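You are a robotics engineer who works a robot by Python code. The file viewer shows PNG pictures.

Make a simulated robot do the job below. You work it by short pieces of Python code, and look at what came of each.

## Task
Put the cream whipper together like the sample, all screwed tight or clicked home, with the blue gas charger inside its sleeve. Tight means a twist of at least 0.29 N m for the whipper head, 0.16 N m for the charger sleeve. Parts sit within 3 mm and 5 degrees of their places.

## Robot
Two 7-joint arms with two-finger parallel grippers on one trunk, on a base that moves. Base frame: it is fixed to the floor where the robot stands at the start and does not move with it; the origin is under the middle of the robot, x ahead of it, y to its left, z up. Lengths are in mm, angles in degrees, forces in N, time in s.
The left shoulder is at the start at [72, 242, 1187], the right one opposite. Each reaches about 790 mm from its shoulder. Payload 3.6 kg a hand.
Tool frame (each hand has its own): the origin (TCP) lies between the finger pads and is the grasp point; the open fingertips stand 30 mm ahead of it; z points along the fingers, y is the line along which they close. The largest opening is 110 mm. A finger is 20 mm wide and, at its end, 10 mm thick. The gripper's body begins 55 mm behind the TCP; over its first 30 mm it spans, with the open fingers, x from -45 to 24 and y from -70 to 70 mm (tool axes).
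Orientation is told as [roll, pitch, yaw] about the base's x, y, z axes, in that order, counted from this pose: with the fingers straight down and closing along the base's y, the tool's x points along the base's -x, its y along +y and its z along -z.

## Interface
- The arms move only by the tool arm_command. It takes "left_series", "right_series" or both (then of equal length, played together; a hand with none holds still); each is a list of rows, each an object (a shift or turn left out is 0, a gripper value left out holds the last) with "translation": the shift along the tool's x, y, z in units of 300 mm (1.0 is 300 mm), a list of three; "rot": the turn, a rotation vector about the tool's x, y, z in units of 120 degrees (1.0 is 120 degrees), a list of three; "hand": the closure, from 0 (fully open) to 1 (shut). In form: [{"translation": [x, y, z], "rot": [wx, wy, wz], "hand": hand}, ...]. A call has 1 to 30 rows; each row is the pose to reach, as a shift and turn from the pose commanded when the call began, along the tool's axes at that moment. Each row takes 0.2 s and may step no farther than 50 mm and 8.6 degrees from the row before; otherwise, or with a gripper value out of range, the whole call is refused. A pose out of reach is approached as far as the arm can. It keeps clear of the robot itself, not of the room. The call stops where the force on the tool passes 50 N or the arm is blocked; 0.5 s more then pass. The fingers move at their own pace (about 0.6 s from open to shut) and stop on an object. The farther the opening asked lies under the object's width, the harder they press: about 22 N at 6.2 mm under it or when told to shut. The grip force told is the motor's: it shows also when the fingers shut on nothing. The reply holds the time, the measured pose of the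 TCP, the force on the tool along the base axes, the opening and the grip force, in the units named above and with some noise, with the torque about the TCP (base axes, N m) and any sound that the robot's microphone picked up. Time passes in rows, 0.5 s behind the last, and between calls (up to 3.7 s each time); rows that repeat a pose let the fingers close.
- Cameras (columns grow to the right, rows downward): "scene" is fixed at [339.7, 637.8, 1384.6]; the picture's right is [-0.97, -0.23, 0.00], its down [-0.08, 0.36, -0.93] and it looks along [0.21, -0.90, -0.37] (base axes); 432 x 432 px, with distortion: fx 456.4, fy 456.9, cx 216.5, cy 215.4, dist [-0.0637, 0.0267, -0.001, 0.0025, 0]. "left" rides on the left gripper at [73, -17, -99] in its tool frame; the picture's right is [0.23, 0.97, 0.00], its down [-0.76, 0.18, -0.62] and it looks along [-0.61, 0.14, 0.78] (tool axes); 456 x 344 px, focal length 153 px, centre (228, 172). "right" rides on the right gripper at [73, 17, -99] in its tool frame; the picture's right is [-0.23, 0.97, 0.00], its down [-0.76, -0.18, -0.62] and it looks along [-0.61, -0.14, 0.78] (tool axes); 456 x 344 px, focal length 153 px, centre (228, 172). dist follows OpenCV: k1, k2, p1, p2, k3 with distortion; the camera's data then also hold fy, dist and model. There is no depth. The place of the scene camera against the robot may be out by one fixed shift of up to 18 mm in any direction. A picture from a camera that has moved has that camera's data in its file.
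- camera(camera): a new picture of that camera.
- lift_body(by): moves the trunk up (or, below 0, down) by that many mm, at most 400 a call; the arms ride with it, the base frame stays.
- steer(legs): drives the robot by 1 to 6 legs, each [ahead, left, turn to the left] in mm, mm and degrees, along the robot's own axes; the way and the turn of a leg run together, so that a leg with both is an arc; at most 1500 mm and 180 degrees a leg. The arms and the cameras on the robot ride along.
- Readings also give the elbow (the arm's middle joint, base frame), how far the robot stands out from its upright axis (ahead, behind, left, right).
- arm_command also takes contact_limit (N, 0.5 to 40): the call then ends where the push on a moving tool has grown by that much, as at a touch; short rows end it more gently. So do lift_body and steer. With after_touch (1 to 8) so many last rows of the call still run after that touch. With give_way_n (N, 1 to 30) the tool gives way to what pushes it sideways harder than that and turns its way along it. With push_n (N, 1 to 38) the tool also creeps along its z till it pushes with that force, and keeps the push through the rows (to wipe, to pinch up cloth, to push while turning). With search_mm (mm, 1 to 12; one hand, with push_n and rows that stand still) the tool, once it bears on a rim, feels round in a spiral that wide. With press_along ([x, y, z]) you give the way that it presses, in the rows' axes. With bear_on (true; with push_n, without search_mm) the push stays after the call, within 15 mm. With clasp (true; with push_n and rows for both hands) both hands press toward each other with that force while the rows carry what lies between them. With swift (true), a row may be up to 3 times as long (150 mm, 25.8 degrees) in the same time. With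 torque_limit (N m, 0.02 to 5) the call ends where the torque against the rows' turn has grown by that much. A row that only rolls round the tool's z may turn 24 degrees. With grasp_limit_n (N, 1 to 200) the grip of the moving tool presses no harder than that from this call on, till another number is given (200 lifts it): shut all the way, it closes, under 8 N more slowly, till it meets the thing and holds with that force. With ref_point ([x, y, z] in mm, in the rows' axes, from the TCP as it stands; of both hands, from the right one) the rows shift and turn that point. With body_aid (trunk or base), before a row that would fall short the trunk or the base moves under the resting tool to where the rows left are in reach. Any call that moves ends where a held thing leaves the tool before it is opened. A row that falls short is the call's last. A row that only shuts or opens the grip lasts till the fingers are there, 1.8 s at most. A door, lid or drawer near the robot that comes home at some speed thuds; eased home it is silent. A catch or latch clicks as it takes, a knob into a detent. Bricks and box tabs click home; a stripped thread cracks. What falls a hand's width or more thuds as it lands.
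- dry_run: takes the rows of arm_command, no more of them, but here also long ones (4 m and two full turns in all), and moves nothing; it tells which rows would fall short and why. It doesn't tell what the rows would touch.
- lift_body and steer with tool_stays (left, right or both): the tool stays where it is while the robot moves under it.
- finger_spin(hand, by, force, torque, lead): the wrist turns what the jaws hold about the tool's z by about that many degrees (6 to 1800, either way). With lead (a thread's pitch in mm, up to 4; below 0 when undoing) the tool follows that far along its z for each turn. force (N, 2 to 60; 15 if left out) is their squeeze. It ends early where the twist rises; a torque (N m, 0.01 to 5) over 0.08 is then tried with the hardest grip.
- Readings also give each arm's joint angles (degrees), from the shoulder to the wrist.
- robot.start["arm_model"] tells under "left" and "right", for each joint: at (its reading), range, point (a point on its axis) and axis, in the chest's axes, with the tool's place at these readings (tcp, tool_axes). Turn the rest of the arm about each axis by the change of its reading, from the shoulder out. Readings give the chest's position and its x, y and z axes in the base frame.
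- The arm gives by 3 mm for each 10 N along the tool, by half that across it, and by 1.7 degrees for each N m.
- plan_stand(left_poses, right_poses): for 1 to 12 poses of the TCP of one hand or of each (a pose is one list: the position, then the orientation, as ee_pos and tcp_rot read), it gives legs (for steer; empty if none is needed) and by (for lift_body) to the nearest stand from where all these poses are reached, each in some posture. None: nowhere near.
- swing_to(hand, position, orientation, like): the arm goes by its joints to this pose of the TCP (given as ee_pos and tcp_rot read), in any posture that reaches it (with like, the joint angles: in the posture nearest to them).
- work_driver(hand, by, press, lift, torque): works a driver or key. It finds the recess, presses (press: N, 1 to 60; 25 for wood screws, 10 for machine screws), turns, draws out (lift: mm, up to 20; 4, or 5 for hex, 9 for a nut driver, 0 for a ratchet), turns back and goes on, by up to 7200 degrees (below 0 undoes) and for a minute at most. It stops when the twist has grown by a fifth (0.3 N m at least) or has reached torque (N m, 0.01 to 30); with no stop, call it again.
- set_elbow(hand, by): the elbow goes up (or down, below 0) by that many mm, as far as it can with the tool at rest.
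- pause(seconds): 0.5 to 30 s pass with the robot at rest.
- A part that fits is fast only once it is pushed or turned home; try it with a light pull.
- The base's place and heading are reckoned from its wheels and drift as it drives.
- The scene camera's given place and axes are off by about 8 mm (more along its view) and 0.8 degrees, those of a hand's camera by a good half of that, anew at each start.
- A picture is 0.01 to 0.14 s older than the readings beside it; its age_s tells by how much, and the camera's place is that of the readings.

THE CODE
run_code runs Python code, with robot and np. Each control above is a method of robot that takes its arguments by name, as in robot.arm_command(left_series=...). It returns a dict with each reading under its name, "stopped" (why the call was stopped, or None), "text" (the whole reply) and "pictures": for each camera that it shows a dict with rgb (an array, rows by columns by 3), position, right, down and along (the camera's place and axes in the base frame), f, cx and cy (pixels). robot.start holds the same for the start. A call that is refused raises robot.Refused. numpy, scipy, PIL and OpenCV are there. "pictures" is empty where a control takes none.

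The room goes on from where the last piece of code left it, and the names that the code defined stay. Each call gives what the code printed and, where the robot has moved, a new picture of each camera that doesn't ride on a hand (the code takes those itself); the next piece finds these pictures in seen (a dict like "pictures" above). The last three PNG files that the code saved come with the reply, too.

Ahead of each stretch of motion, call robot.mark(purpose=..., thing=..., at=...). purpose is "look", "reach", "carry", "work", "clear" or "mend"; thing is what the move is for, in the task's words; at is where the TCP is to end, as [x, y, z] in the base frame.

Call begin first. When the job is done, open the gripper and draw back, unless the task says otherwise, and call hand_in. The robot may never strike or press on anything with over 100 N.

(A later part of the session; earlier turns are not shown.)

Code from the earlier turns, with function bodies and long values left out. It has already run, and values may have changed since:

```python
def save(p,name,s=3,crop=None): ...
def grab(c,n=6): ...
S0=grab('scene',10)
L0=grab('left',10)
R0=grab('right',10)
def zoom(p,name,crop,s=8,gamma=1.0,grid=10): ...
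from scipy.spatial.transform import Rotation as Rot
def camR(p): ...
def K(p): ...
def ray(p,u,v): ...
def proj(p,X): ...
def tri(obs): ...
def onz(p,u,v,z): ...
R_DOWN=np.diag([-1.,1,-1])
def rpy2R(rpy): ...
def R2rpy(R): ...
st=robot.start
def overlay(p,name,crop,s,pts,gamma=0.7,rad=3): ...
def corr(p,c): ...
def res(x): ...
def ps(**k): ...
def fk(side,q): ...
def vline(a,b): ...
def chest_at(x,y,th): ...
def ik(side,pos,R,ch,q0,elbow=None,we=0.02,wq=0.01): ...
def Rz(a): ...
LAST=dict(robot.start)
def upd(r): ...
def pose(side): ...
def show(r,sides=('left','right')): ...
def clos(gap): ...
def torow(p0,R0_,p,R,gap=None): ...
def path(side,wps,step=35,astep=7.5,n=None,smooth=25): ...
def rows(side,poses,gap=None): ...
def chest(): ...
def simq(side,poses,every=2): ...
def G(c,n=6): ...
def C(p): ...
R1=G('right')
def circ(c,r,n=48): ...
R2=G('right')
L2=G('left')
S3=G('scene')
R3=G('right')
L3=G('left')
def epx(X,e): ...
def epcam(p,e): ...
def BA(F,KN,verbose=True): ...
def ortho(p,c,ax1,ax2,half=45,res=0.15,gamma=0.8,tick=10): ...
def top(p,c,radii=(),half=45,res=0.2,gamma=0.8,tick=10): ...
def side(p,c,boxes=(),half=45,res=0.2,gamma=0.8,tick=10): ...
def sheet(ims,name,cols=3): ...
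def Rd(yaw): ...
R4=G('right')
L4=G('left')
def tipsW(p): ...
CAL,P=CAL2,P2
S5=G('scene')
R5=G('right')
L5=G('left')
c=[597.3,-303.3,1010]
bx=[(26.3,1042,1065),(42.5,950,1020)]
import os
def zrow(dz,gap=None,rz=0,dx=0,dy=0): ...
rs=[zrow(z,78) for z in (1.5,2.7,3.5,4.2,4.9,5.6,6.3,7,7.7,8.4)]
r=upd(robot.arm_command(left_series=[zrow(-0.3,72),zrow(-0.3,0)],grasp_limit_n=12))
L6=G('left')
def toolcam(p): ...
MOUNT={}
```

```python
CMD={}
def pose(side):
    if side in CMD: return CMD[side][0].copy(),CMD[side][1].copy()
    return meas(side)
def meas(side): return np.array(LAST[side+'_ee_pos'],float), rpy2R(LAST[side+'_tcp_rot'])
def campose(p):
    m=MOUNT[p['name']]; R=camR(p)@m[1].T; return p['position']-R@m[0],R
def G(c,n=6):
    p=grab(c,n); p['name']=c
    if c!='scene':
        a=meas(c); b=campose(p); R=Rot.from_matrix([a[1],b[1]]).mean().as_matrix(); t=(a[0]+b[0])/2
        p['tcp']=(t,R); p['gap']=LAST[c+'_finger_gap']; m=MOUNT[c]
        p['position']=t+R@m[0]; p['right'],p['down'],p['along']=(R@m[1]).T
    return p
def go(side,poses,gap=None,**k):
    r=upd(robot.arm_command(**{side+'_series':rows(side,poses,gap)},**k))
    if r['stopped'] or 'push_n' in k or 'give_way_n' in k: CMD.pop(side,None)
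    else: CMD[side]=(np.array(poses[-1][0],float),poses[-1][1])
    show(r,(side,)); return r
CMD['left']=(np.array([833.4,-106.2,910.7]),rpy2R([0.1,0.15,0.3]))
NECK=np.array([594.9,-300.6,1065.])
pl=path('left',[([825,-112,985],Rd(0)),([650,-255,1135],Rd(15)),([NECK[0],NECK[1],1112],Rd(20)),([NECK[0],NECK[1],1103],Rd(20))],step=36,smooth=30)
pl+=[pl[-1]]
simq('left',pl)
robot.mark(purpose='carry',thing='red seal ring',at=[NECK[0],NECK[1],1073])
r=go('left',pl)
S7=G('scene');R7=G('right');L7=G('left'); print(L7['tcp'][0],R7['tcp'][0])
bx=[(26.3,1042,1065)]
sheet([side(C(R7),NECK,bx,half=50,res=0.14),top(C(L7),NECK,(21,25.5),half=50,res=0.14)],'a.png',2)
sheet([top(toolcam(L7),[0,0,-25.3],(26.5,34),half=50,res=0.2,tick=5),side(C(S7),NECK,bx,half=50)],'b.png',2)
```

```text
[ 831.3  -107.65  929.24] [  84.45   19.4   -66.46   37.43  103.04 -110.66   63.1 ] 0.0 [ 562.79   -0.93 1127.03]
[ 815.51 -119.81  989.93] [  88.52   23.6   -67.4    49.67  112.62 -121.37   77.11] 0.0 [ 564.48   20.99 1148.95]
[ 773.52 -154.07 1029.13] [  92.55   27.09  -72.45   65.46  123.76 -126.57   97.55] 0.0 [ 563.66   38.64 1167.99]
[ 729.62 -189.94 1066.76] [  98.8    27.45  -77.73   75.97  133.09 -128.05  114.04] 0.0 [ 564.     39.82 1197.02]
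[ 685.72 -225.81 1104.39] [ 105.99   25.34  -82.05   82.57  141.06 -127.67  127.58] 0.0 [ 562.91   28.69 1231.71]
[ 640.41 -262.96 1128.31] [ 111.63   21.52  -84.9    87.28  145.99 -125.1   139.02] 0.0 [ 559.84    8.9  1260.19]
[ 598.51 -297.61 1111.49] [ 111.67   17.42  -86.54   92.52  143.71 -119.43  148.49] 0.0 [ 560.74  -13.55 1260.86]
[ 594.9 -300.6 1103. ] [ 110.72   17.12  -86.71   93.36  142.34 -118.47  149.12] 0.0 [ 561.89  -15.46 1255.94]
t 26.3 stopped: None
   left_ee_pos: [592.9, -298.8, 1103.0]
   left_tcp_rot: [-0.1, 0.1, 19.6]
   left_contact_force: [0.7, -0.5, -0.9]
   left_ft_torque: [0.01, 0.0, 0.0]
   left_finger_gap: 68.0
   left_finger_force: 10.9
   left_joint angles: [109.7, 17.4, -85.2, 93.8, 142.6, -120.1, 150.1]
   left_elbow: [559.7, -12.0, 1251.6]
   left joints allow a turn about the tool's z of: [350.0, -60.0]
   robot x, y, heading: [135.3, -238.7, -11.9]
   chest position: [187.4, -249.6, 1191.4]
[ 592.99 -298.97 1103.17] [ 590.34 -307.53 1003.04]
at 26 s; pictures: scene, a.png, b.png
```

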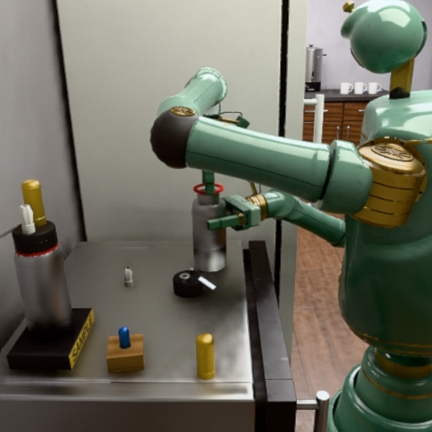

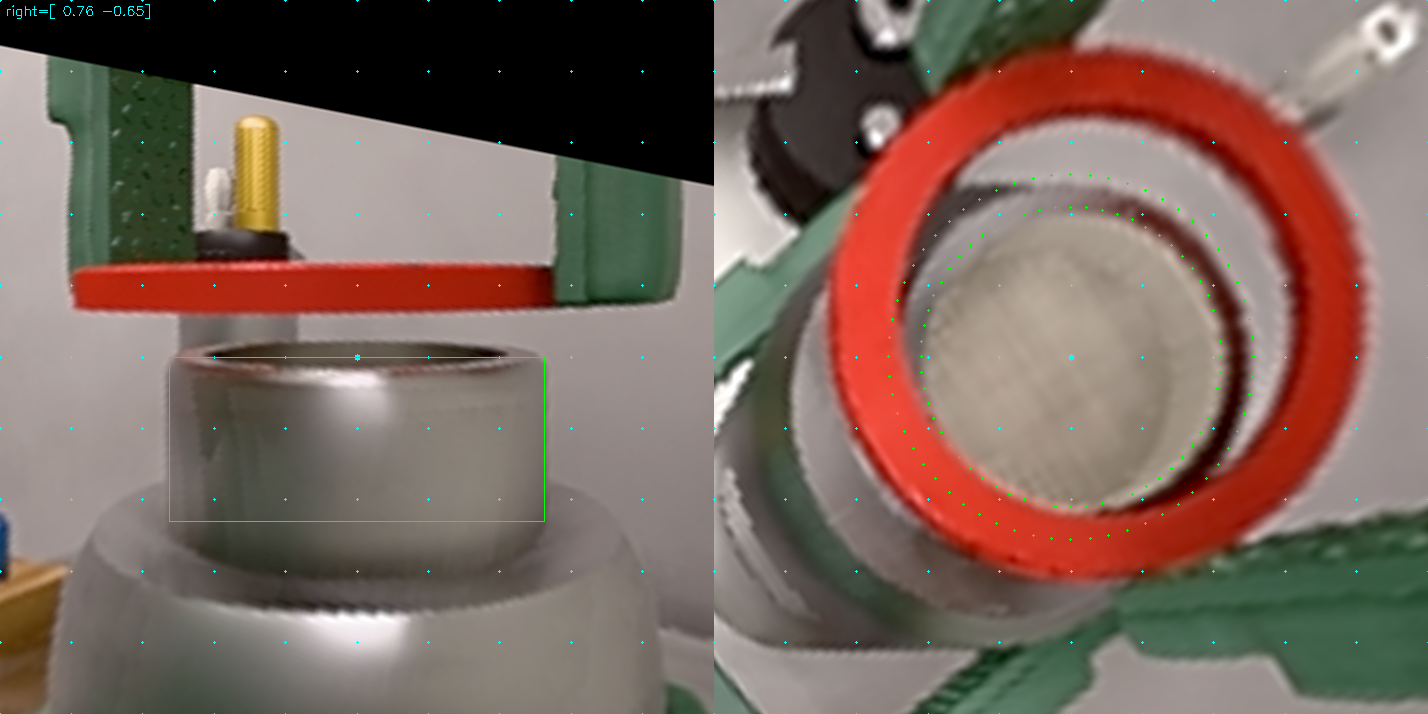

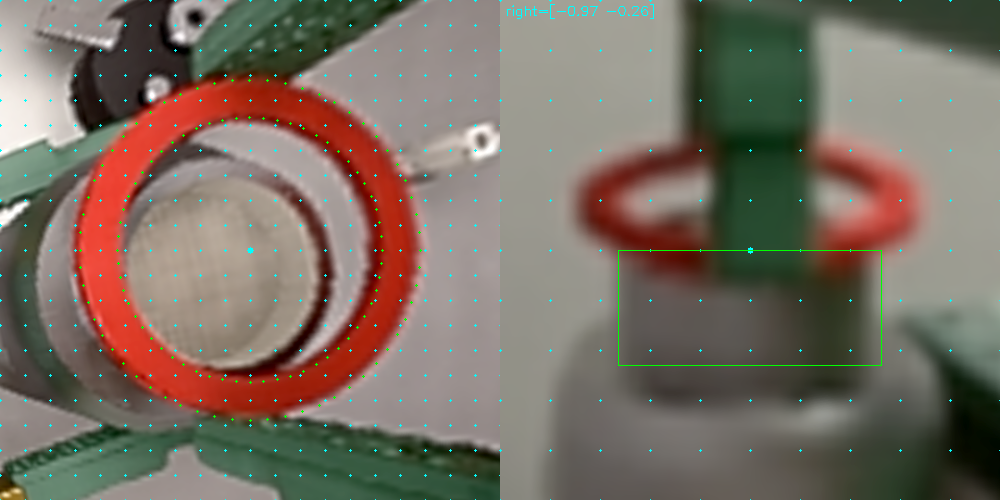

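```python
S7=G('scene');R7b=grab('right');L7b=grab('left'); R7b['name']='right';L7b['name']='left'
print(campose(L7b)[0],campose(R7b)[0])
for k in range(3):
    p=robot.camera(camera='left')['pictures']['left']; print(p['position'],p['age_s'])
R7c=dict(R7); R7c['rgb']=R7b['rgb']; L7c=dict(L7); L7c['rgb']=L7b['rgb']
sheet([side(C(R7c),NECK,bx,half=50,res=0.14),top(C(L7c),NECK,(21,25.5),half=50,res=0.14)],'a.png',2)
```

```text
[ 593.09 -299.14 1103.35] [ 589.99 -307.67 1002.39]
[ 530.1 -339.5 1202.8] 0.018
[ 530.1 -339.5 1202.8] 0.018
[ 530.1 -339.5 1202.8] 0.018
at 26 s; pictures: a.png
```

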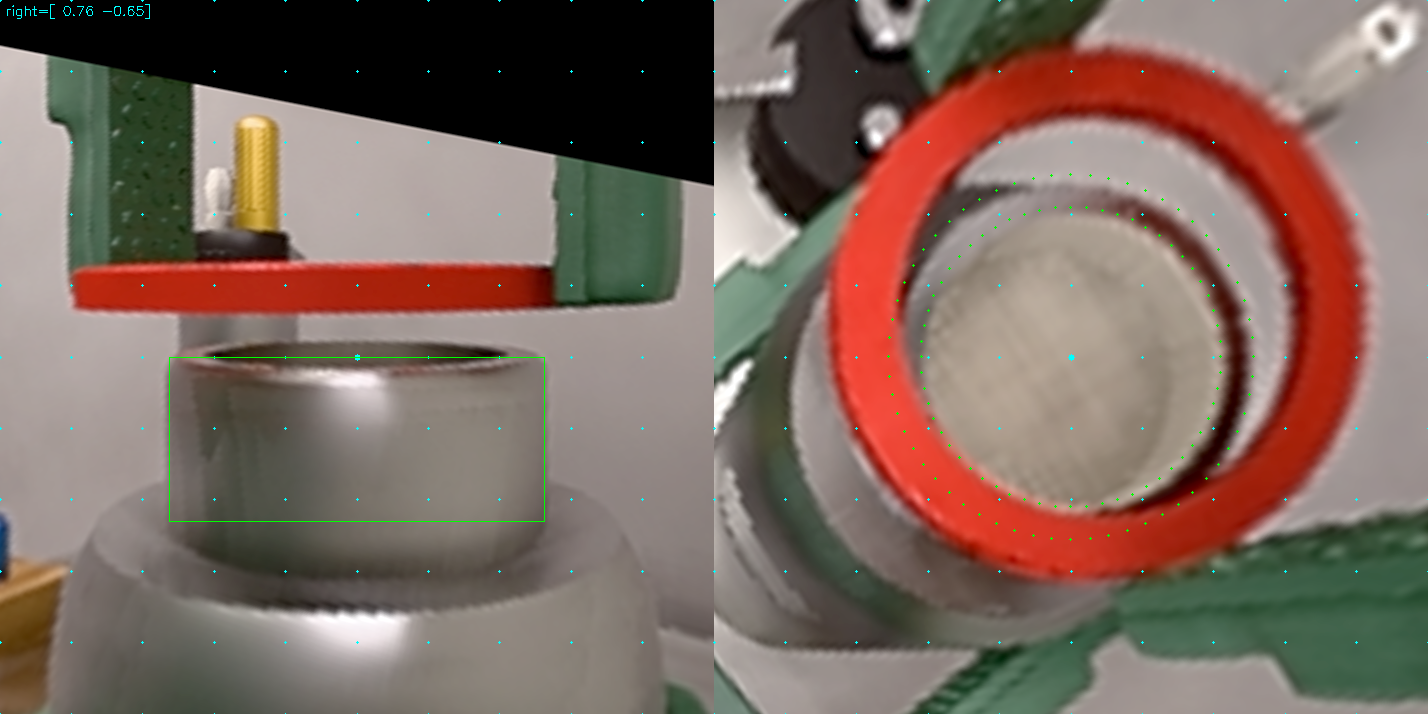

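```python
CMD['left']=L7['tcp']
tgt=L7['tcp'][0]+[1.9,-3.2,-6.5]
r=go('left',path('left',[(tgt,Rd(19.7))],n=2)+[(tgt,Rd(19.7))])
S8=G('scene');R8=G('right');L8=G('left'); print(L8['tcp'][0],R8['tcp'][0])
RFIX=dict(R7)
def Rfix(p): q=dict(RFIX); q['rgb']=p['rgb']; return C(q)
sheet([side(Rfix(R8),NECK,bx,half=50,res=0.14),top(toolcam(L8),[0,0,-31.7],(21,25.5),half=50,res=0.14)],'a.png',2)
sheet([side(C(S8),NECK,bx,half=50,res=0.14)],'b.png',1)
```

```text
t 27.2 stopped: None
   left_ee_pos: [594.9, -302.4, 1095.6]
   left_tcp_rot: [-0.3, -0.3, 20.2]
   left_contact_force: [0.8, 0.0, 1.1]
   left_ft_torque: [0.01, -0.03, 0.02]
   left_finger_gap: 68.0
   left_finger_force: 10.1
   left_joint angles: [109.0, 16.9, -85.5, 93.5, 141.0, -119.5, 150.2]
   left_elbow: [560.7, -20.0, 1248.3]
   left joints allow a turn about the tool's z of: [350.0, -60.0]
   robot x, y, heading: [135.3, -238.7, -11.9]
   chest position: [187.3, -249.6, 1191.4]
[ 594.95 -302.31 1095.61] [ 590.34 -307.54 1003.04]
at 27 s; pictures: scene, a.png, b.png
```

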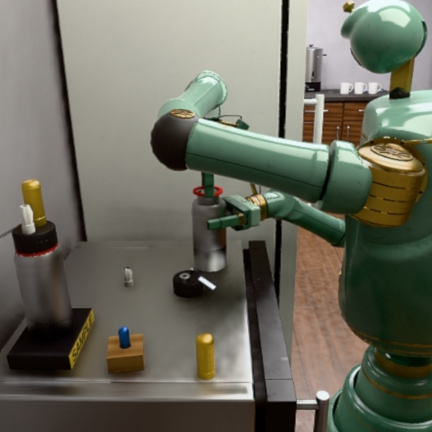

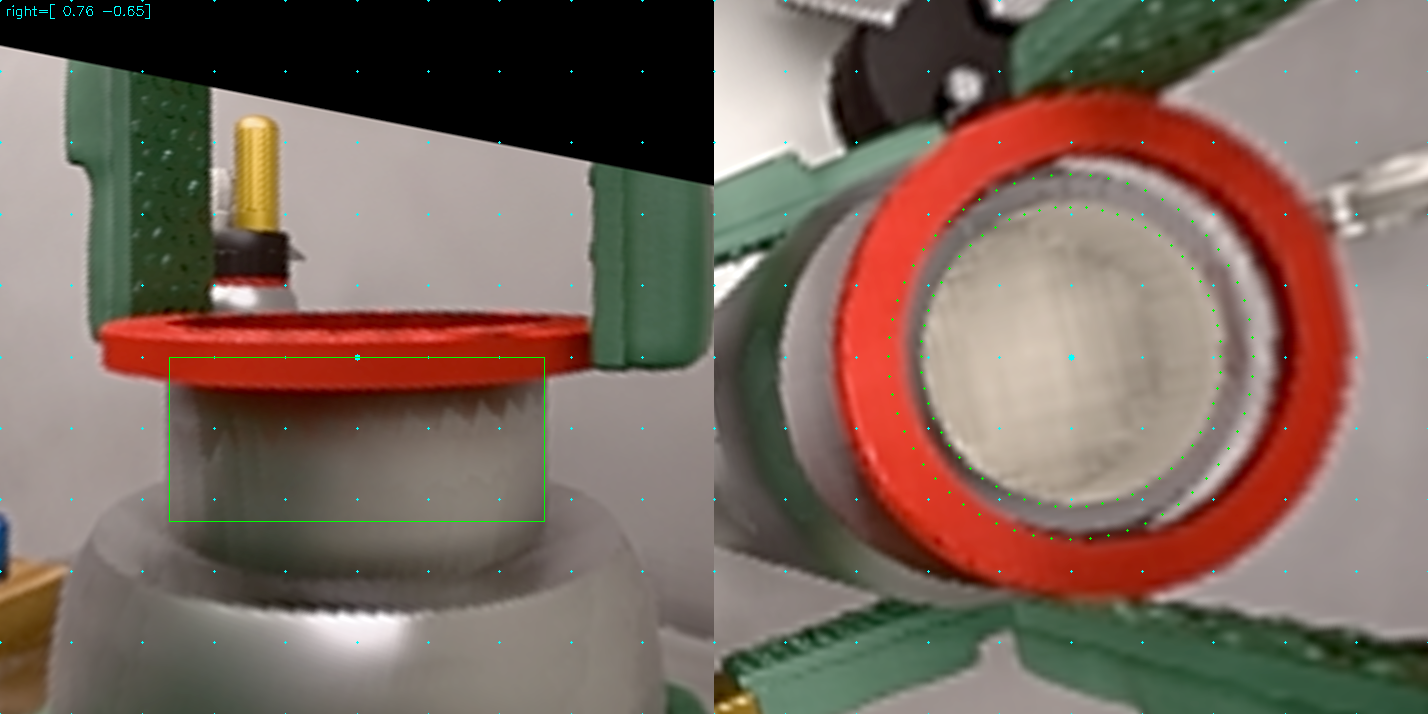

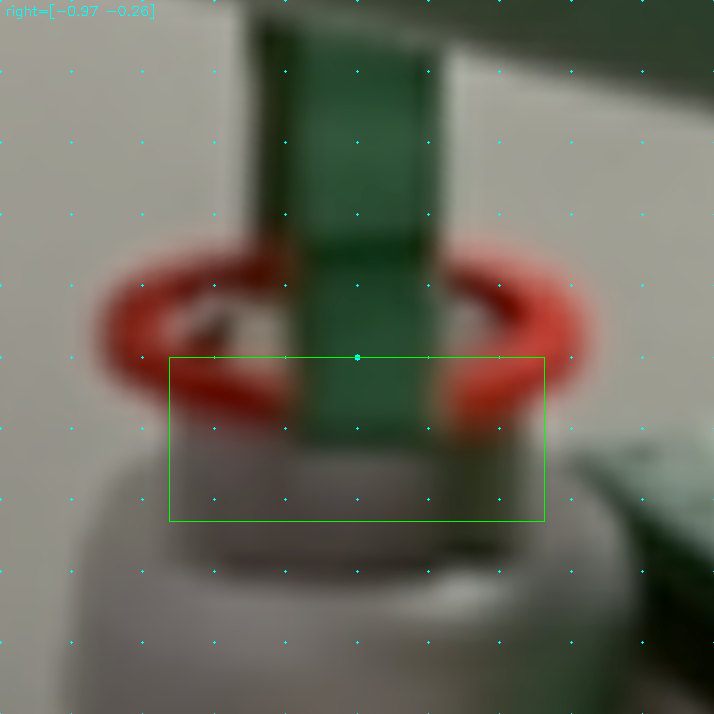

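```python
CMD['left']=L8['tcp']; p0=L8['tcp'][0]
zs=[1,2,3.2,5,8,12,16,19,21,22,23,24,25,26,27]
r=go('left',[(p0+[-0.2,0.1,-z],Rd(20)) for z in zs],contact_limit=3)
S9=G('scene');R9=G('right');L9=G('left'); print(L9['tcp'][0])
sheet([side(Rfix(R9),NECK,bx,half=50,res=0.14),top(toolcam(L9),[0,0,-25.3],(26.5,34),half=50,res=0.14)],'a.png',2)
```

```text
t 29.9 stopped: stopped in row 11 (left hand): the force on the tool changed by as much as was asked; the commanded pose now lies on the row's line, as far along as the tool got
   left_ee_pos: [596.3, -303.4, 1075.3]
   left_tcp_rot: [0.3, 0.1, 19.8]
   left_contact_force: [0.4, 0.9, 1.7]
   left_ft_torque: [-0.05, -0.02, -0.03]
   left_finger_gap: 68.0
   left_finger_force: 10.8
   left_joint angles: [106.5, 16.9, -86.2, 93.9, 138.2, -117.9, 149.0]
   left_elbow: [563.8, -17.1, 1233.6]
   left joints allow a turn about the tool's z of: [350.0, -60.0]
   robot x, y, heading: [135.3, -238.7, -11.9]
   chest position: [187.2, -249.7, 1191.4]
   stopped in row 11 (left hand): the force on the tool changed by as much as was asked; the commanded pose now lies on the row's line, as far along as the tool got
[ 595.62 -303.78 1075.71]
at 30 s; pictures: scene, a.png
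```

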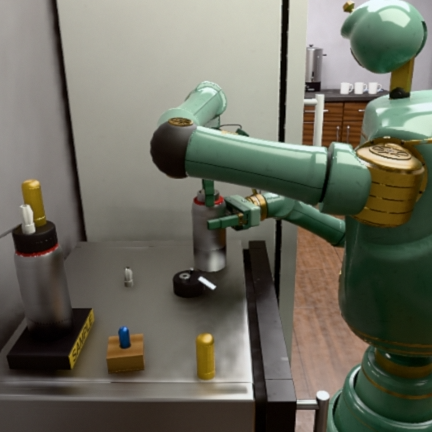

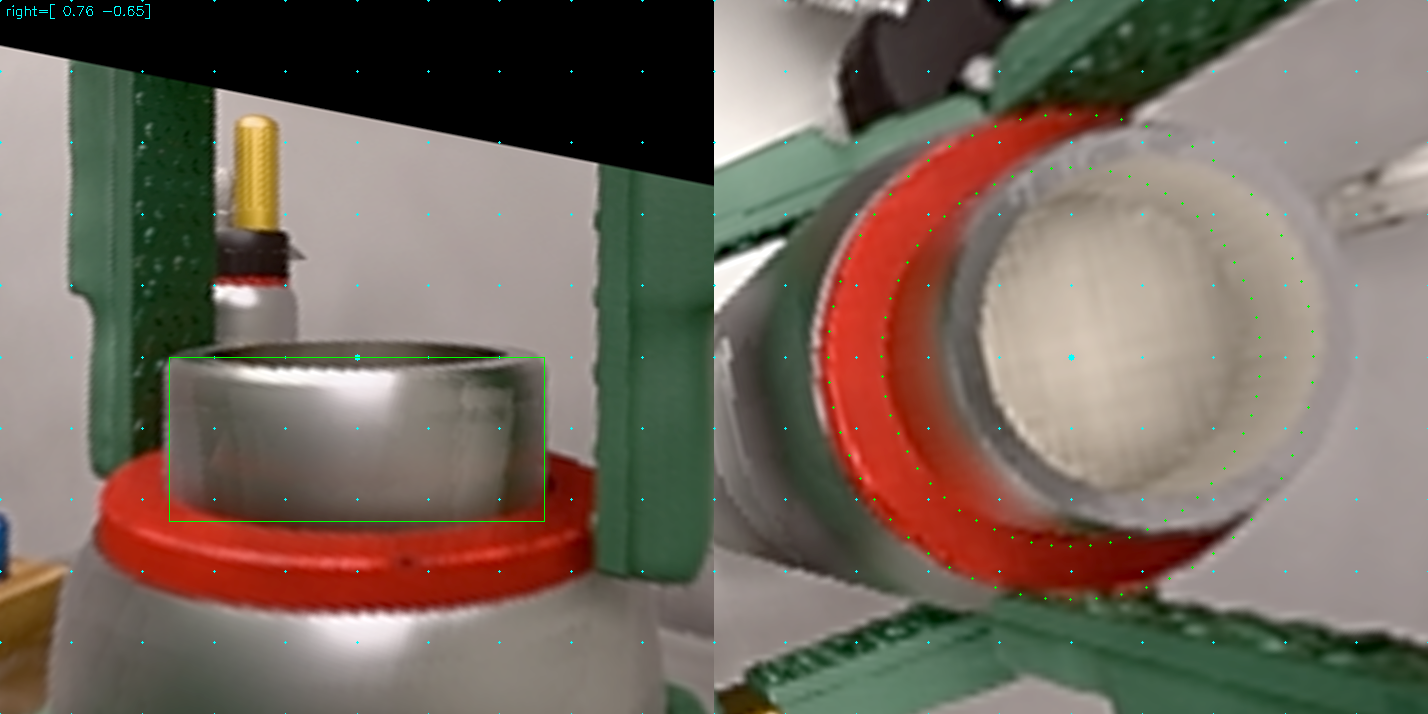

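```python
CMD['left']=L9['tcp']; p0,R0_=L9['tcp']
HEAD=np.array([609.8,-175.0,911.])
robot.mark(purpose='clear',thing='red seal ring',at=[p0[0],p0[1],1110])
r=go('left',[(p0,R0_)],84)
robot.mark(purpose='reach',thing='whipper head',at=[HEAD[0],HEAD[1],916])
pl=path('left',[([p0[0],p0[1],1122],Rd(20)),([HEAD[0],HEAD[1]+3,1115],Rd(20)),([HEAD[0],HEAD[1],962],Rd(20))],step=34,smooth=22)
for p,_ in pl: print(p)
r=go('left',pl,84)
S10=G('scene');R10=G('right');L10=G('left'); print(L10['tcp'][0])
sheet([side(Rfix(R10),NECK,bx,half=50,res=0.14),top(C(L10),HEAD,(34,),half=50,res=0.14,gamma=0.6)],'a.png',2)
zoom(L10,'b.png',(0,0,456,344),3,0.7,50)
```

```text
t 30.5 stopped: None
   left_ee_pos: [596.5, -302.9, 1075.0]
   left_tcp_rot: [0.3, 0.2, 19.8]
   left_contact_force: [-0.6, -0.2, 0.1]
   left_mean force: [-0.16, -0.29, 0.68]
   left_ft_torque: [-0.01, 0.0, 0.01]
   left_finger_gap: 83.9
   left_finger_force: 0.0
   left_joint angles: [106.4, 16.9, -86.2, 93.9, 138.2, -117.9, 148.9]
   left_elbow: [563.8, -17.1, 1233.6]
   left joints allow a turn about the tool's z of: [350.0, -60.0]
   robot x, y, heading: [135.3, -238.7, -11.9]
   chest position: [187.3, -249.6, 1191.4]
[ 595.62 -303.78 1092.85]
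[ 596.39 -296.59 1116.41]
[ 599.17 -270.81 1120.25]
[ 602.5  -239.85 1118.6 ]
[ 605.83 -208.89 1116.96]
[ 608.79 -181.49 1111.99]
[ 609.8  -172.49 1089.81]
[ 609.8  -173.11 1058.63]
[ 609.8  -173.72 1027.46]
[ 609.8  -174.33  996.29]
[ 609.8  -174.79  972.91]
[ 609.8 -175.   962. ]
t 33.2 stopped: None
   left_ee_pos: [610.5, -173.9, 962.0]
   left_tcp_rot: [0.1, -0.2, 20.0]
   left_contact_force: [0.2, 0.4, -0.1]
   left_ft_torque: [-0.03, 0.0, 0.01]
   left_finger_gap: 83.9
   left_finger_force: 0.0
   left_joint angles: [88.5, 40.5, -84.5, 111.0, 119.2, -112.1, 138.6]
   left_elbow: [539.4, 106.3, 1148.9]
   left joints allow a turn about the tool's z of: [340.0, -40.0]
   robot x, y, heading: [135.3, -238.7, -11.9]
   chest position: [187.4, -249.5, 1191.2]
[ 610.38 -173.15  962.14]
at 33 s; pictures: scene, a.png, b.png
```

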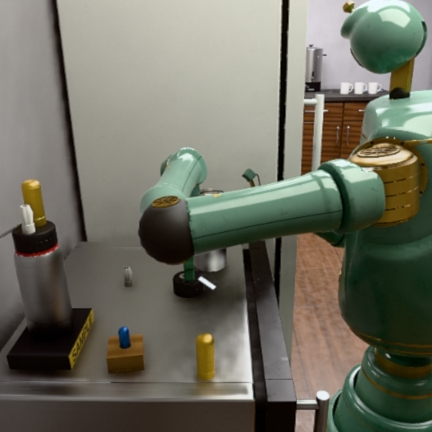

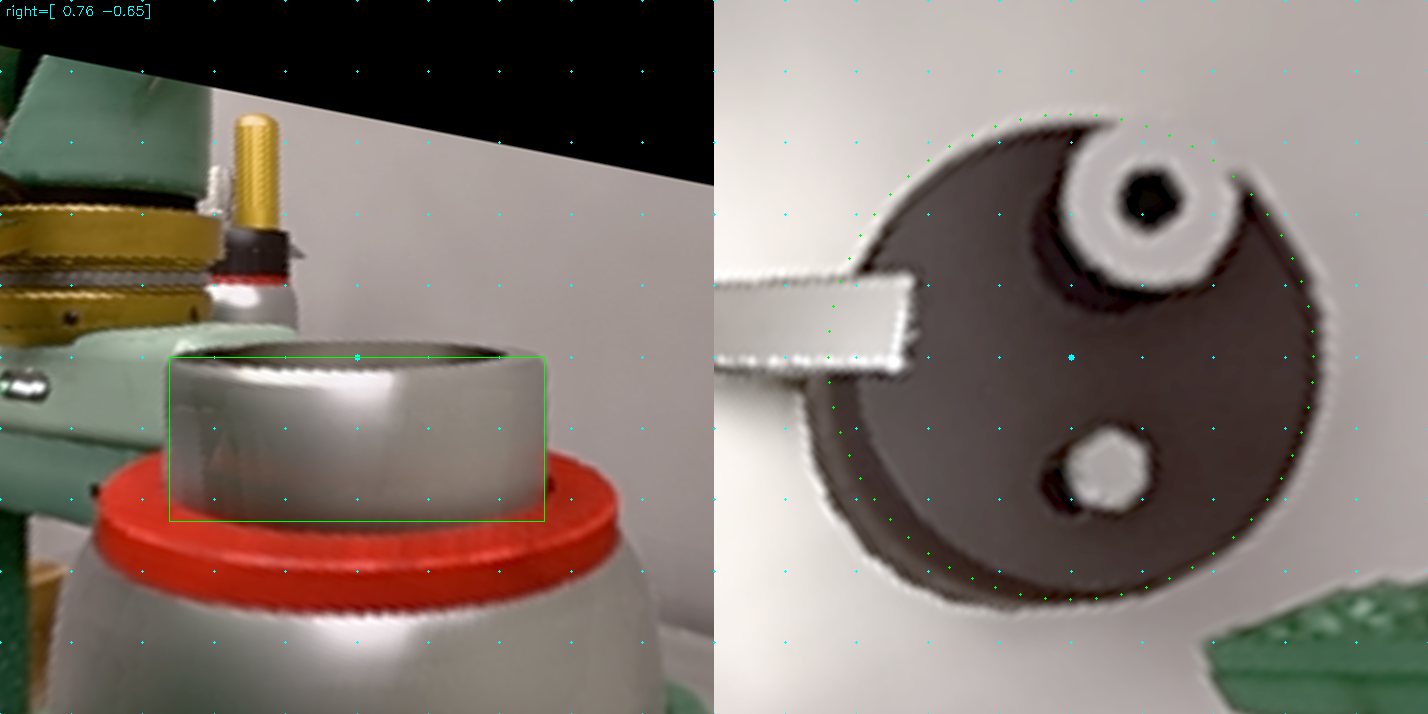

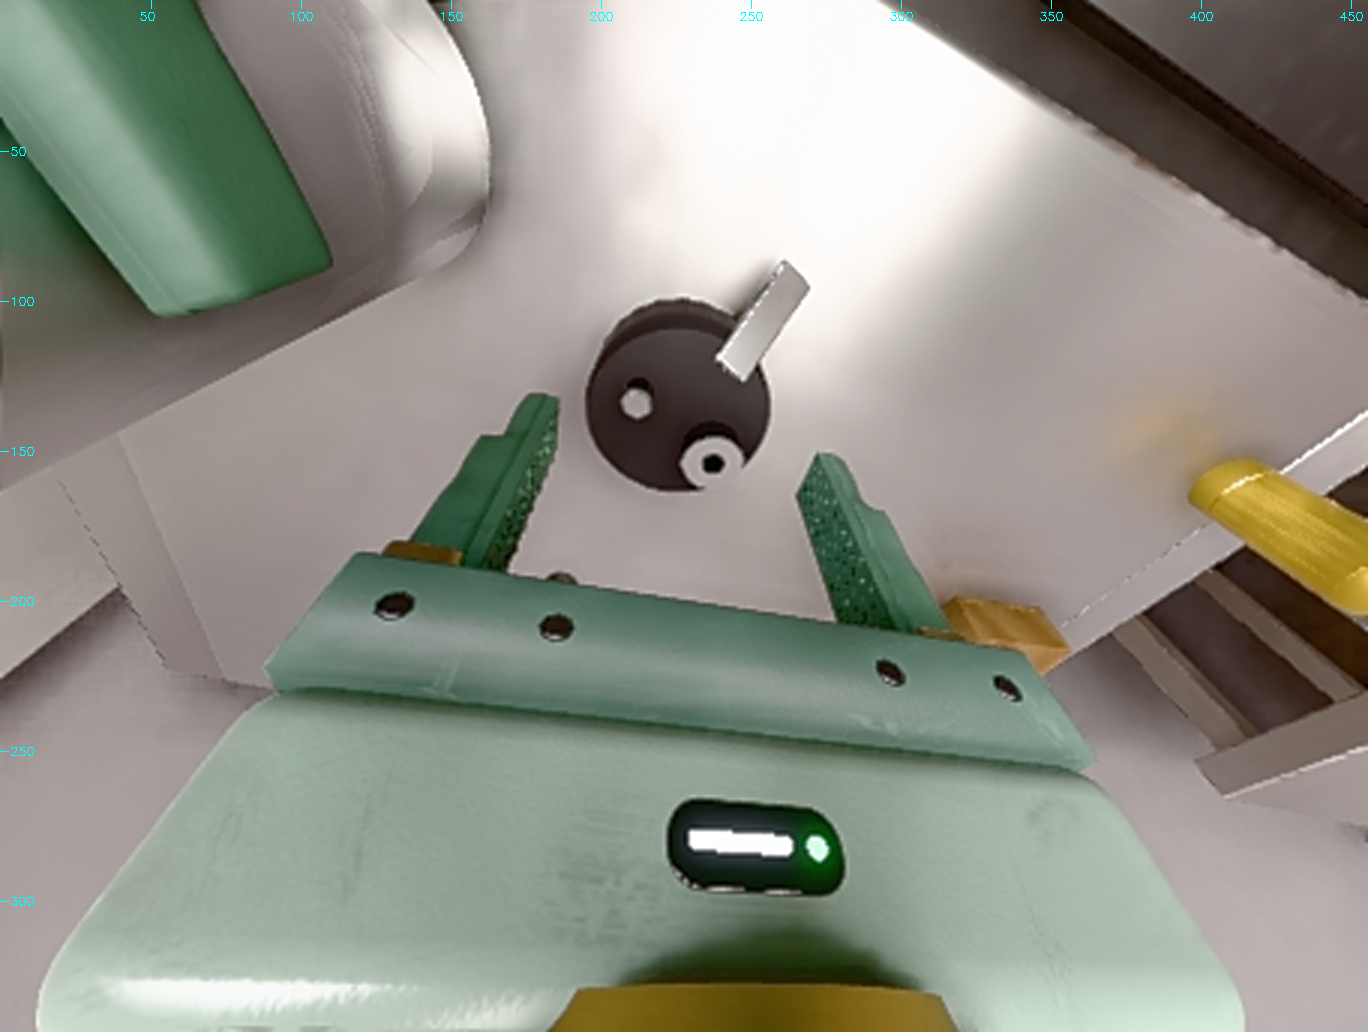

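```python
CMD['left']=L10['tcp']; HEAD=np.array([611.9,-174.7,911.])
pl=path('left',[([HEAD[0],HEAD[1],916],Rd(20))],n=4)
r=go('left',pl+[pl[-1]]*2,[84,84,82,78,70,0],grasp_limit_n=200)
L11=G('left'); print(L11['tcp'][0])
sheet([top(toolcam(L11),[0,0,911-L11['tcp'][0][2]],(33.5,),half=50,res=0.14,gamma=0.6),top(toolcam(L11),[0,0,880-L11['tcp'][0][2]],(33.5,),half=50,res=0.14,gamma=0.6)],'a.png',2)
zoom(L11,'b.png',(170,100,300,200),10,0.7)
zoom(L10,'c.png',(170,80,300,180),10,0.7)
```

```text
t 35.9 stopped: None
   left_ee_pos: [611.0, -174.7, 915.2]
   left_tcp_rot: [0.1, 0.2, 20.1]
   left_contact_force: [-0.7, -0.1, -0.4]
   left_mean force: [-0.12, -0.17, 0.16]
   left_ft_torque: [0.0, 0.0, -0.01]
   left_finger_gap: 69.4
   left_finger_force: 22.1
   left_joint angles: [82.4, 39.5, -85.2, 108.6, 111.2, -107.9, 135.2]
   left_elbow: [535.4, 102.9, 1119.3]
   left joints allow a turn about the tool's z of: [330.0, -40.0]
   robot x, y, heading: [135.3, -238.7, -11.9]
   chest position: [187.4, -249.5, 1191.2]
[ 611.05 -175.05  915.37]
at 36 s; pictures: scene, a.png, b.png, c.png
```

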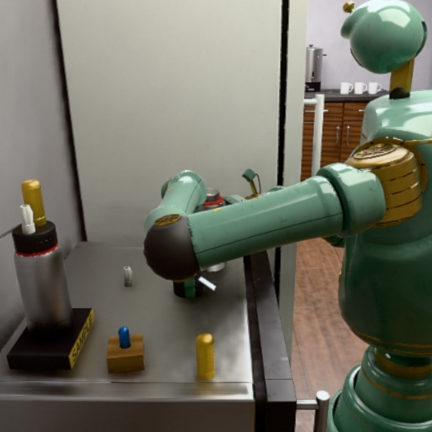

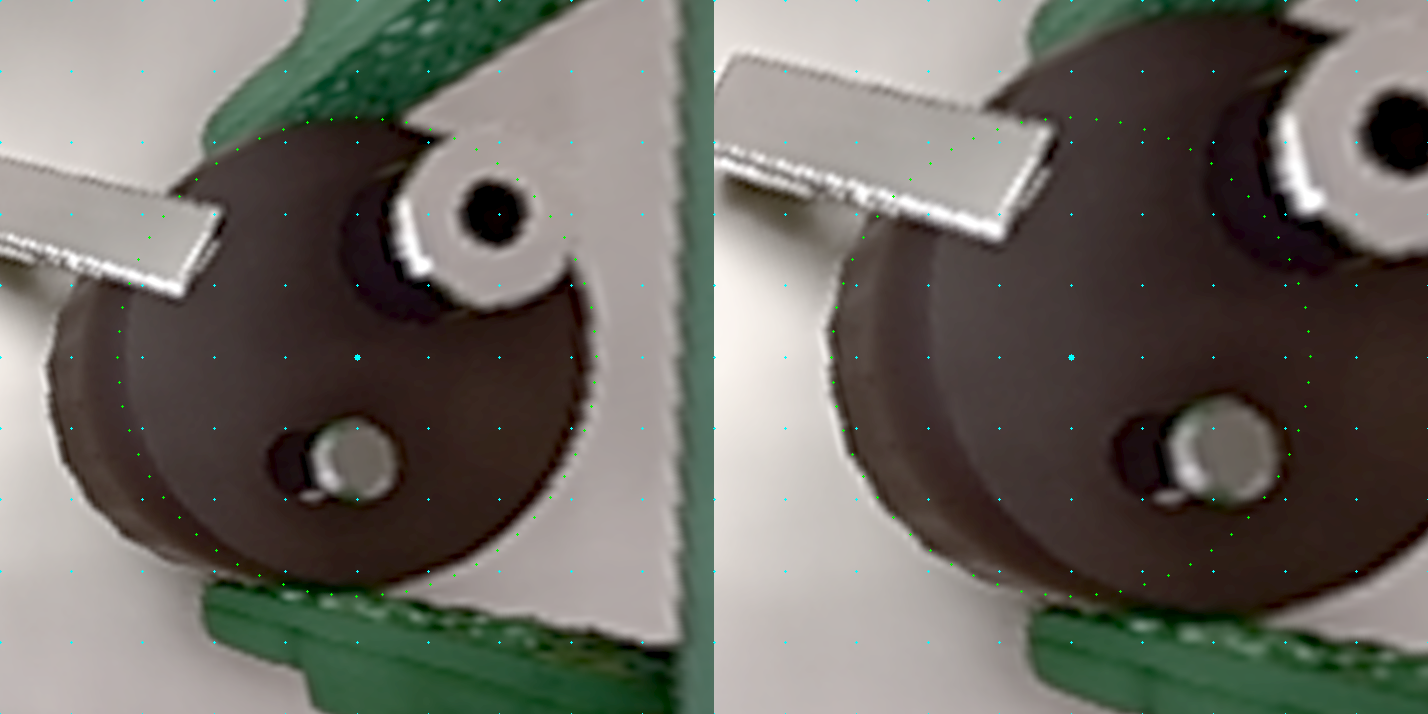

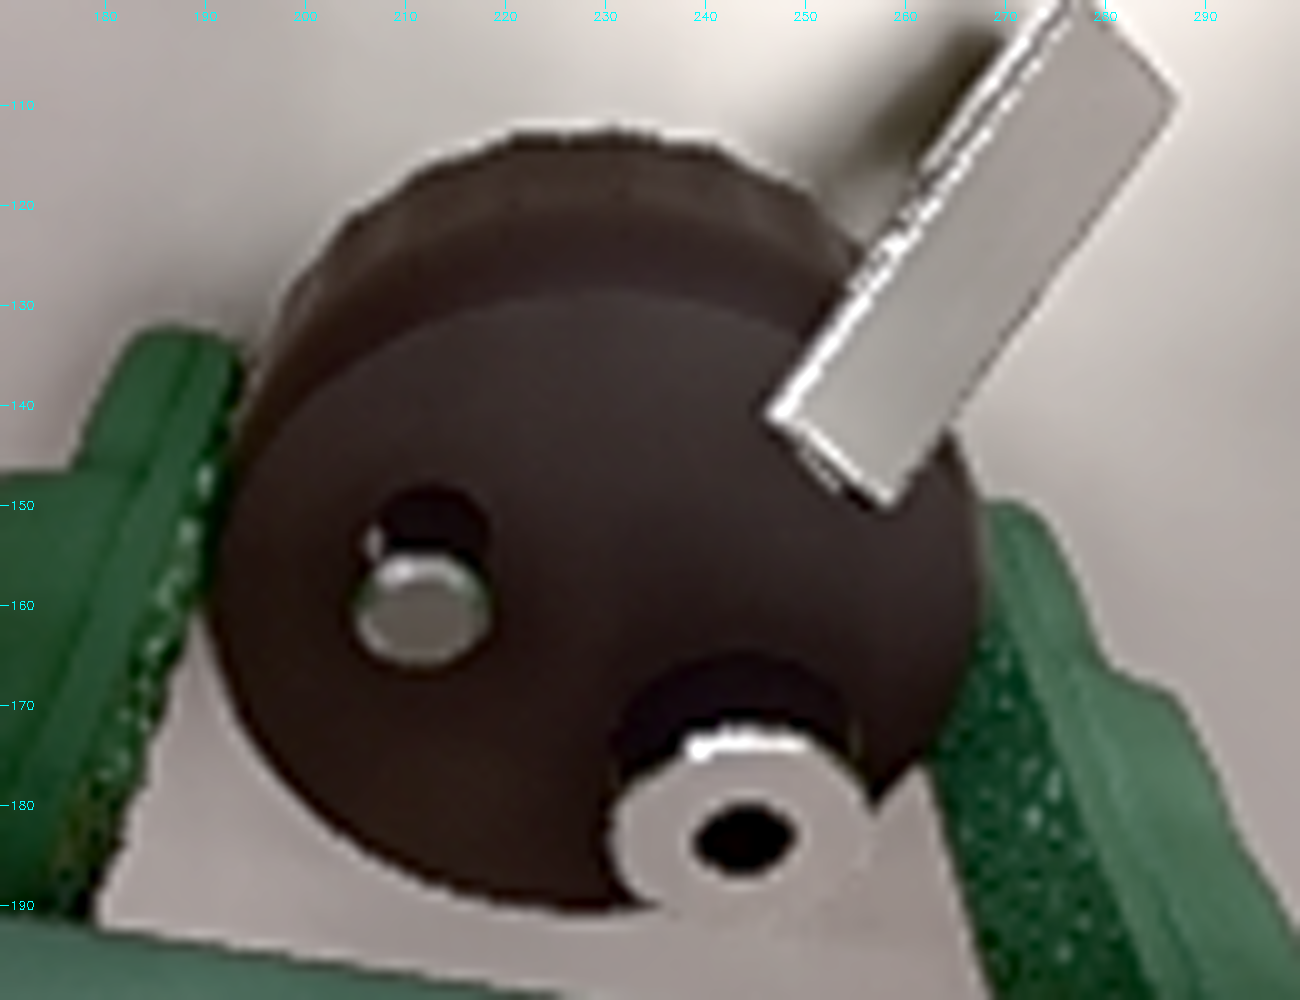

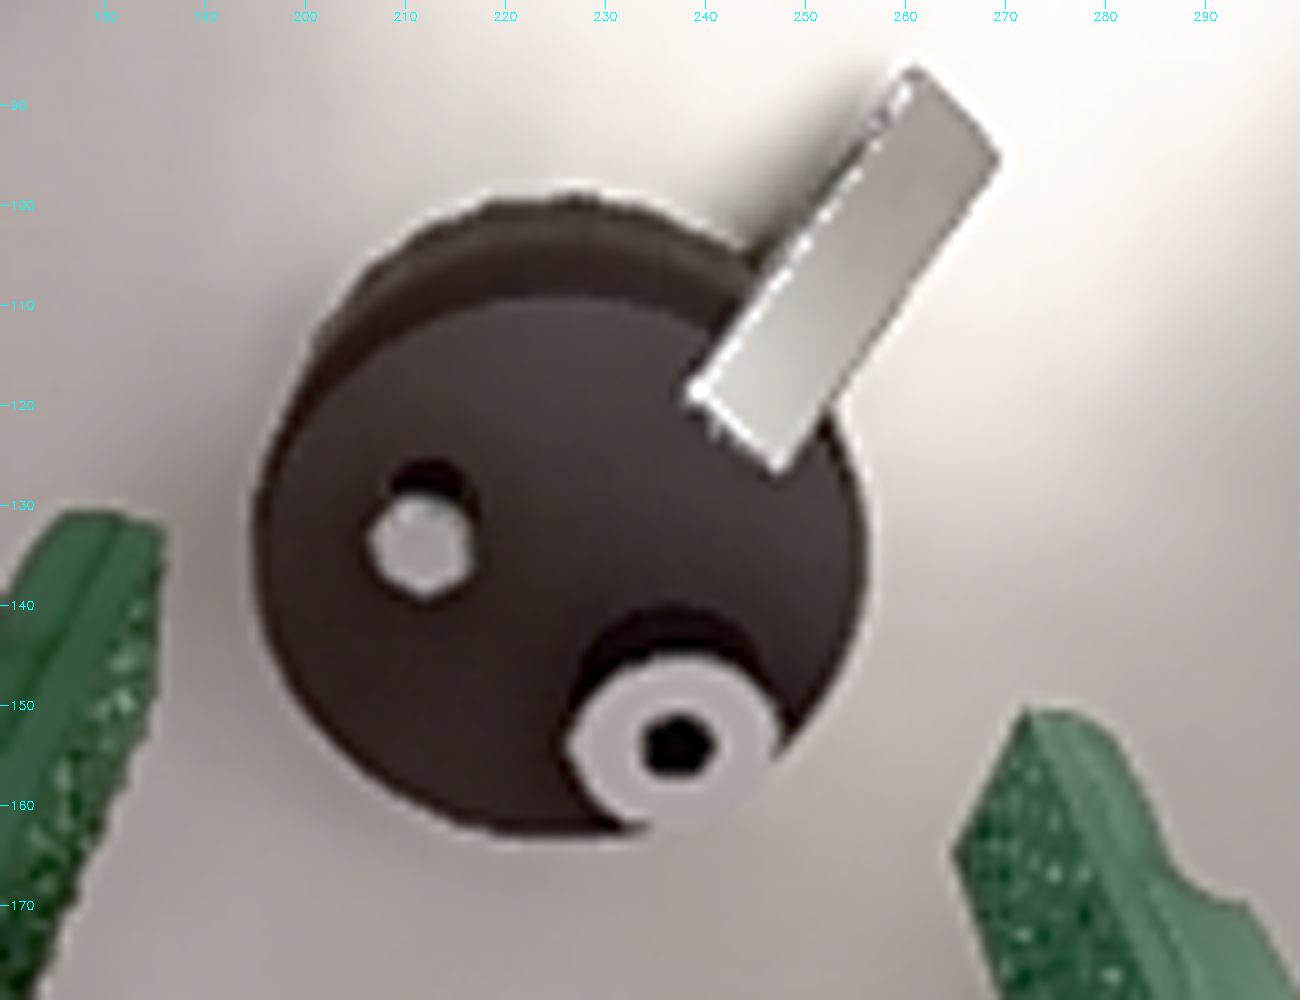

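```python
print('socket',tri([(C(L10),237.3,154.2),(C(L11),243.9,183.6),(C(S0),184.2,275.4)]),'pin',tri([(C(L10),211.6,133.8),(C(L11),211.6,160.7),(C(S0),191.4,268.7)]))
CMD['left']=L11['tcp']; p0=L11['tcp'][0]
NL=np.array([595.3,-302.7])   # the neck's axis as the left arm reads it
robot.mark(purpose='carry',thing='whipper head',at=[NL[0],NL[1],1090])
pl=path('left',[([p0[0],p0[1]+3,1122],Rd(20)),([NL[0],NL[1],1130],Rd(24)),([NL[0],NL[1],1105],Rd(24))],step=34,smooth=26)
for p,_ in pl: print(p)
r=go('left',pl)
S12=G('scene');R12=G('right');L12=G('left'); print(L12['tcp'][0])
sheet([side(Rfix(R12),NECK,bx,half=50,res=0.14),side(C(S12),NECK,bx,half=50,res=0.14)],'a.png',2)
sheet([top(toolcam(L12),[0,0,-4.4],(33.5,),half=50,res=0.14,gamma=0.6),top(toolcam(L12),[0,0,1049.5-L12['tcp'][0][2]],(34,),half=50,res=0.14,gamma=0.6)],'b.png',2)
```

```text
socket (array([ 614.43, -157.7 ,  923.2 ]), [array([ 0.5, -0.1]), array([-0.8,  0.5]), array([0.1, 0.1])]) pin (array([ 609.13, -192.52,  922.1 ]), [array([ 0.8, -0.2]), array([-1. ,  0.2]), array([-0.1, -0. ])])
[ 611.05 -174.8   932.52]
[ 611.05 -174.35  963.72]
[ 611.05 -173.89  994.92]
[ 611.05 -173.44 1026.12]
[ 611.05 -172.99 1057.32]
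[ 611.05 -172.53 1088.52]
[ 610.31 -178.32 1113.89]
[ 607.6  -200.7  1123.75]
[ 603.87 -231.62 1125.65]
[ 600.14 -262.54 1127.54]
[ 596.82 -290.1  1125.84]
[ 595.3  -302.7  1115.92]
[ 595.3 -302.7 1105. ]
t 38.9 stopped: None
   left_ee_pos: [594.1, -302.9, 1104.2]
   left_tcp_rot: [-0.4, -0.1, 24.0]
   left_contact_force: [-0.1, -0.1, -1.9]
   left_ft_torque: [0.01, -0.03, 0.0]
   left_finger_gap: 69.4
   left_finger_force: 22.0
   left_joint angles: [111.0, 16.9, -86.6, 93.3, 142.4, -118.3, 153.0]
   left_elbow: [559.6, -15.6, 1259.7]
   left joints allow a turn about the tool's z of: [360.0, -60.0]
   robot x, y, heading: [135.3, -238.7, -11.9]
   chest position: [187.4, -249.6, 1191.4]
[ 594.18 -302.97 1104.25]
at 39 s; pictures: scene, a.png, b.png
```

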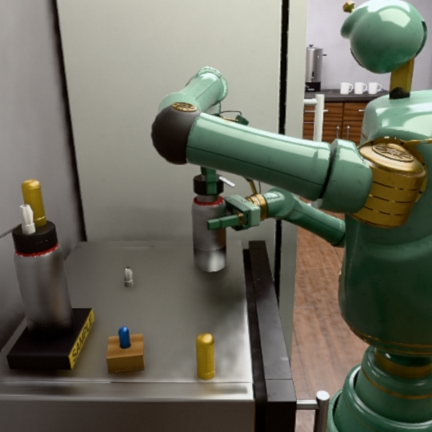

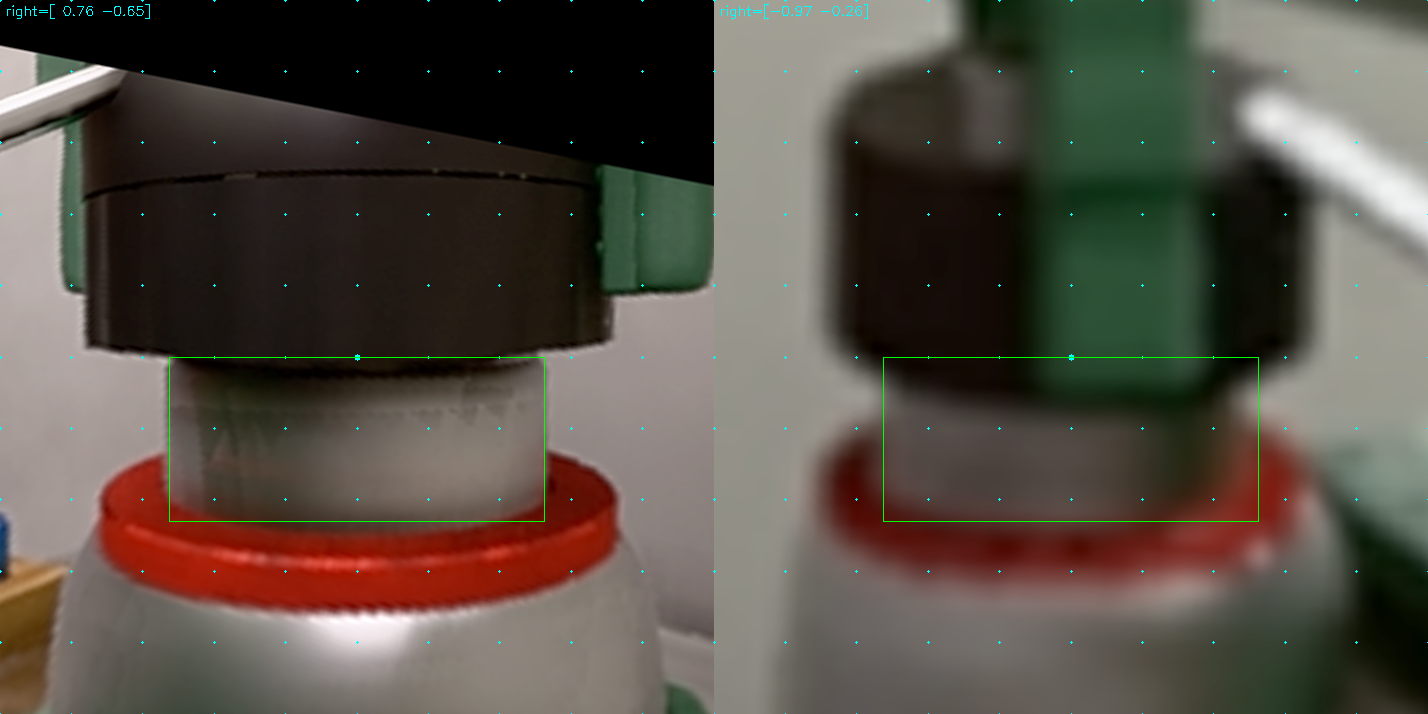

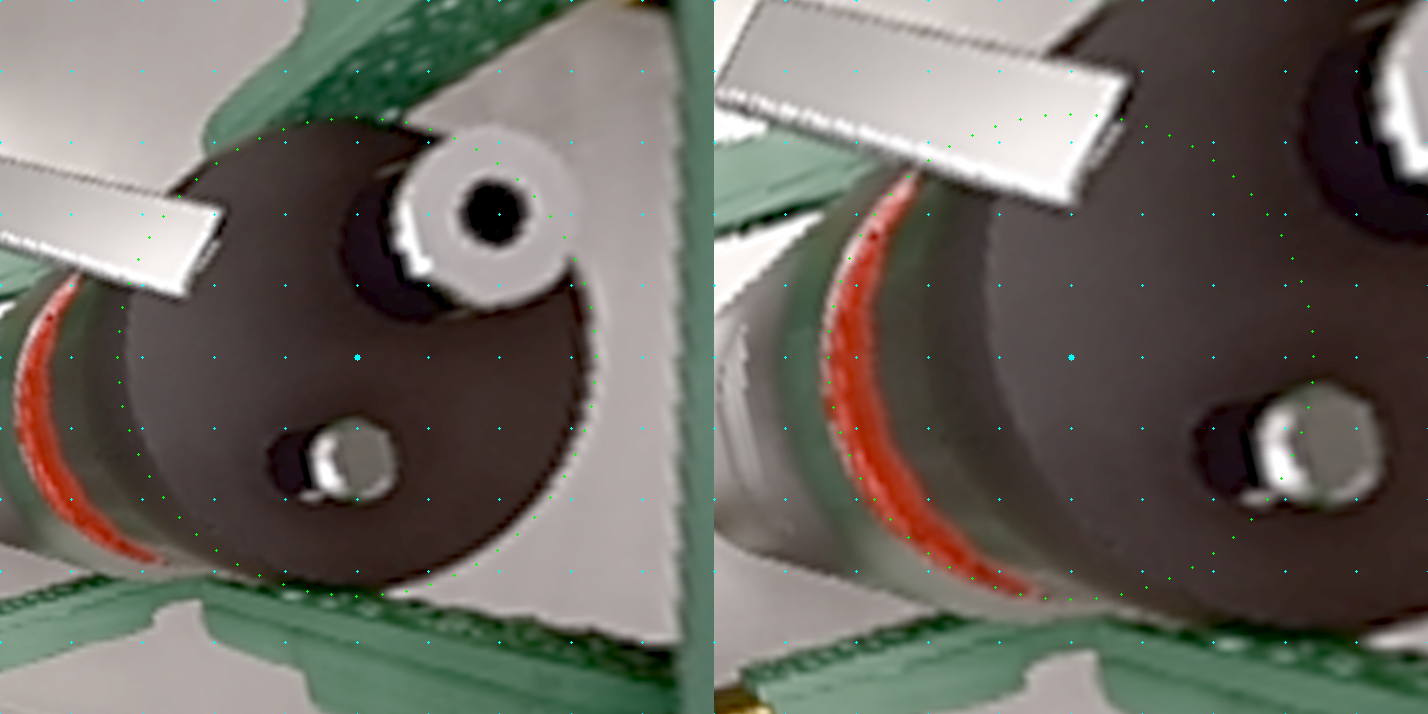

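```python
CMD['left']=L12['tcp']; p0=L12['tcp'][0]
zs=[0.8,2,3.2,4.4,5.6,7,8.5,10,11.5,13,14.5,16,17.5,19,20.5]
r=go('left',[(p0+[1.2,0,-z],Rd(24)) for z in zs],contact_limit=4); print(r['right_contact_force'],r['right_ft_torque'])
S13=G('scene');R13=G('right');L13=G('left'); print(L13['tcp'][0])
sheet([side(Rfix(R13),NECK,bx,half=50,res=0.14),side(C(S13),NECK,bx,half=50,res=0.14)],'a.png',2)
```

```text
t 41.8 stopped: stopped in row 12 (left hand): the force on the tool changed by as much as was asked; the commanded pose now lies on the row's line, as far along as the tool got
   left_ee_pos: [596.0, -302.3, 1092.6]
   left_tcp_rot: [0.3, -0.1, 23.9]
   left_contact_force: [-2.8, 0.3, -1.6]
   left_ft_torque: [-0.01, 0.07, 0.02]
   left_finger_gap: 69.3
   left_finger_force: 21.5
   left_joint angles: [109.7, 16.7, -87.4, 93.1, 140.8, -117.5, 152.4]
   left_elbow: [561.0, -19.7, 1247.3]
   left joints allow a turn about the tool's z of: [360.0, -60.0]
   robot x, y, heading: [135.3, -238.7, -11.9]
   chest position: [187.2, -249.5, 1191.3]
   stopped in row 12 (left hand): the force on the tool changed by as much as was asked; the commanded pose now lies on the row's line, as far along as the tool got
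[1.7, 1.4, -0.1] [0.02, 0.02, 0.01]
[ 596.   -302.82 1091.75]
at 42 s; pictures: scene, a.png
```

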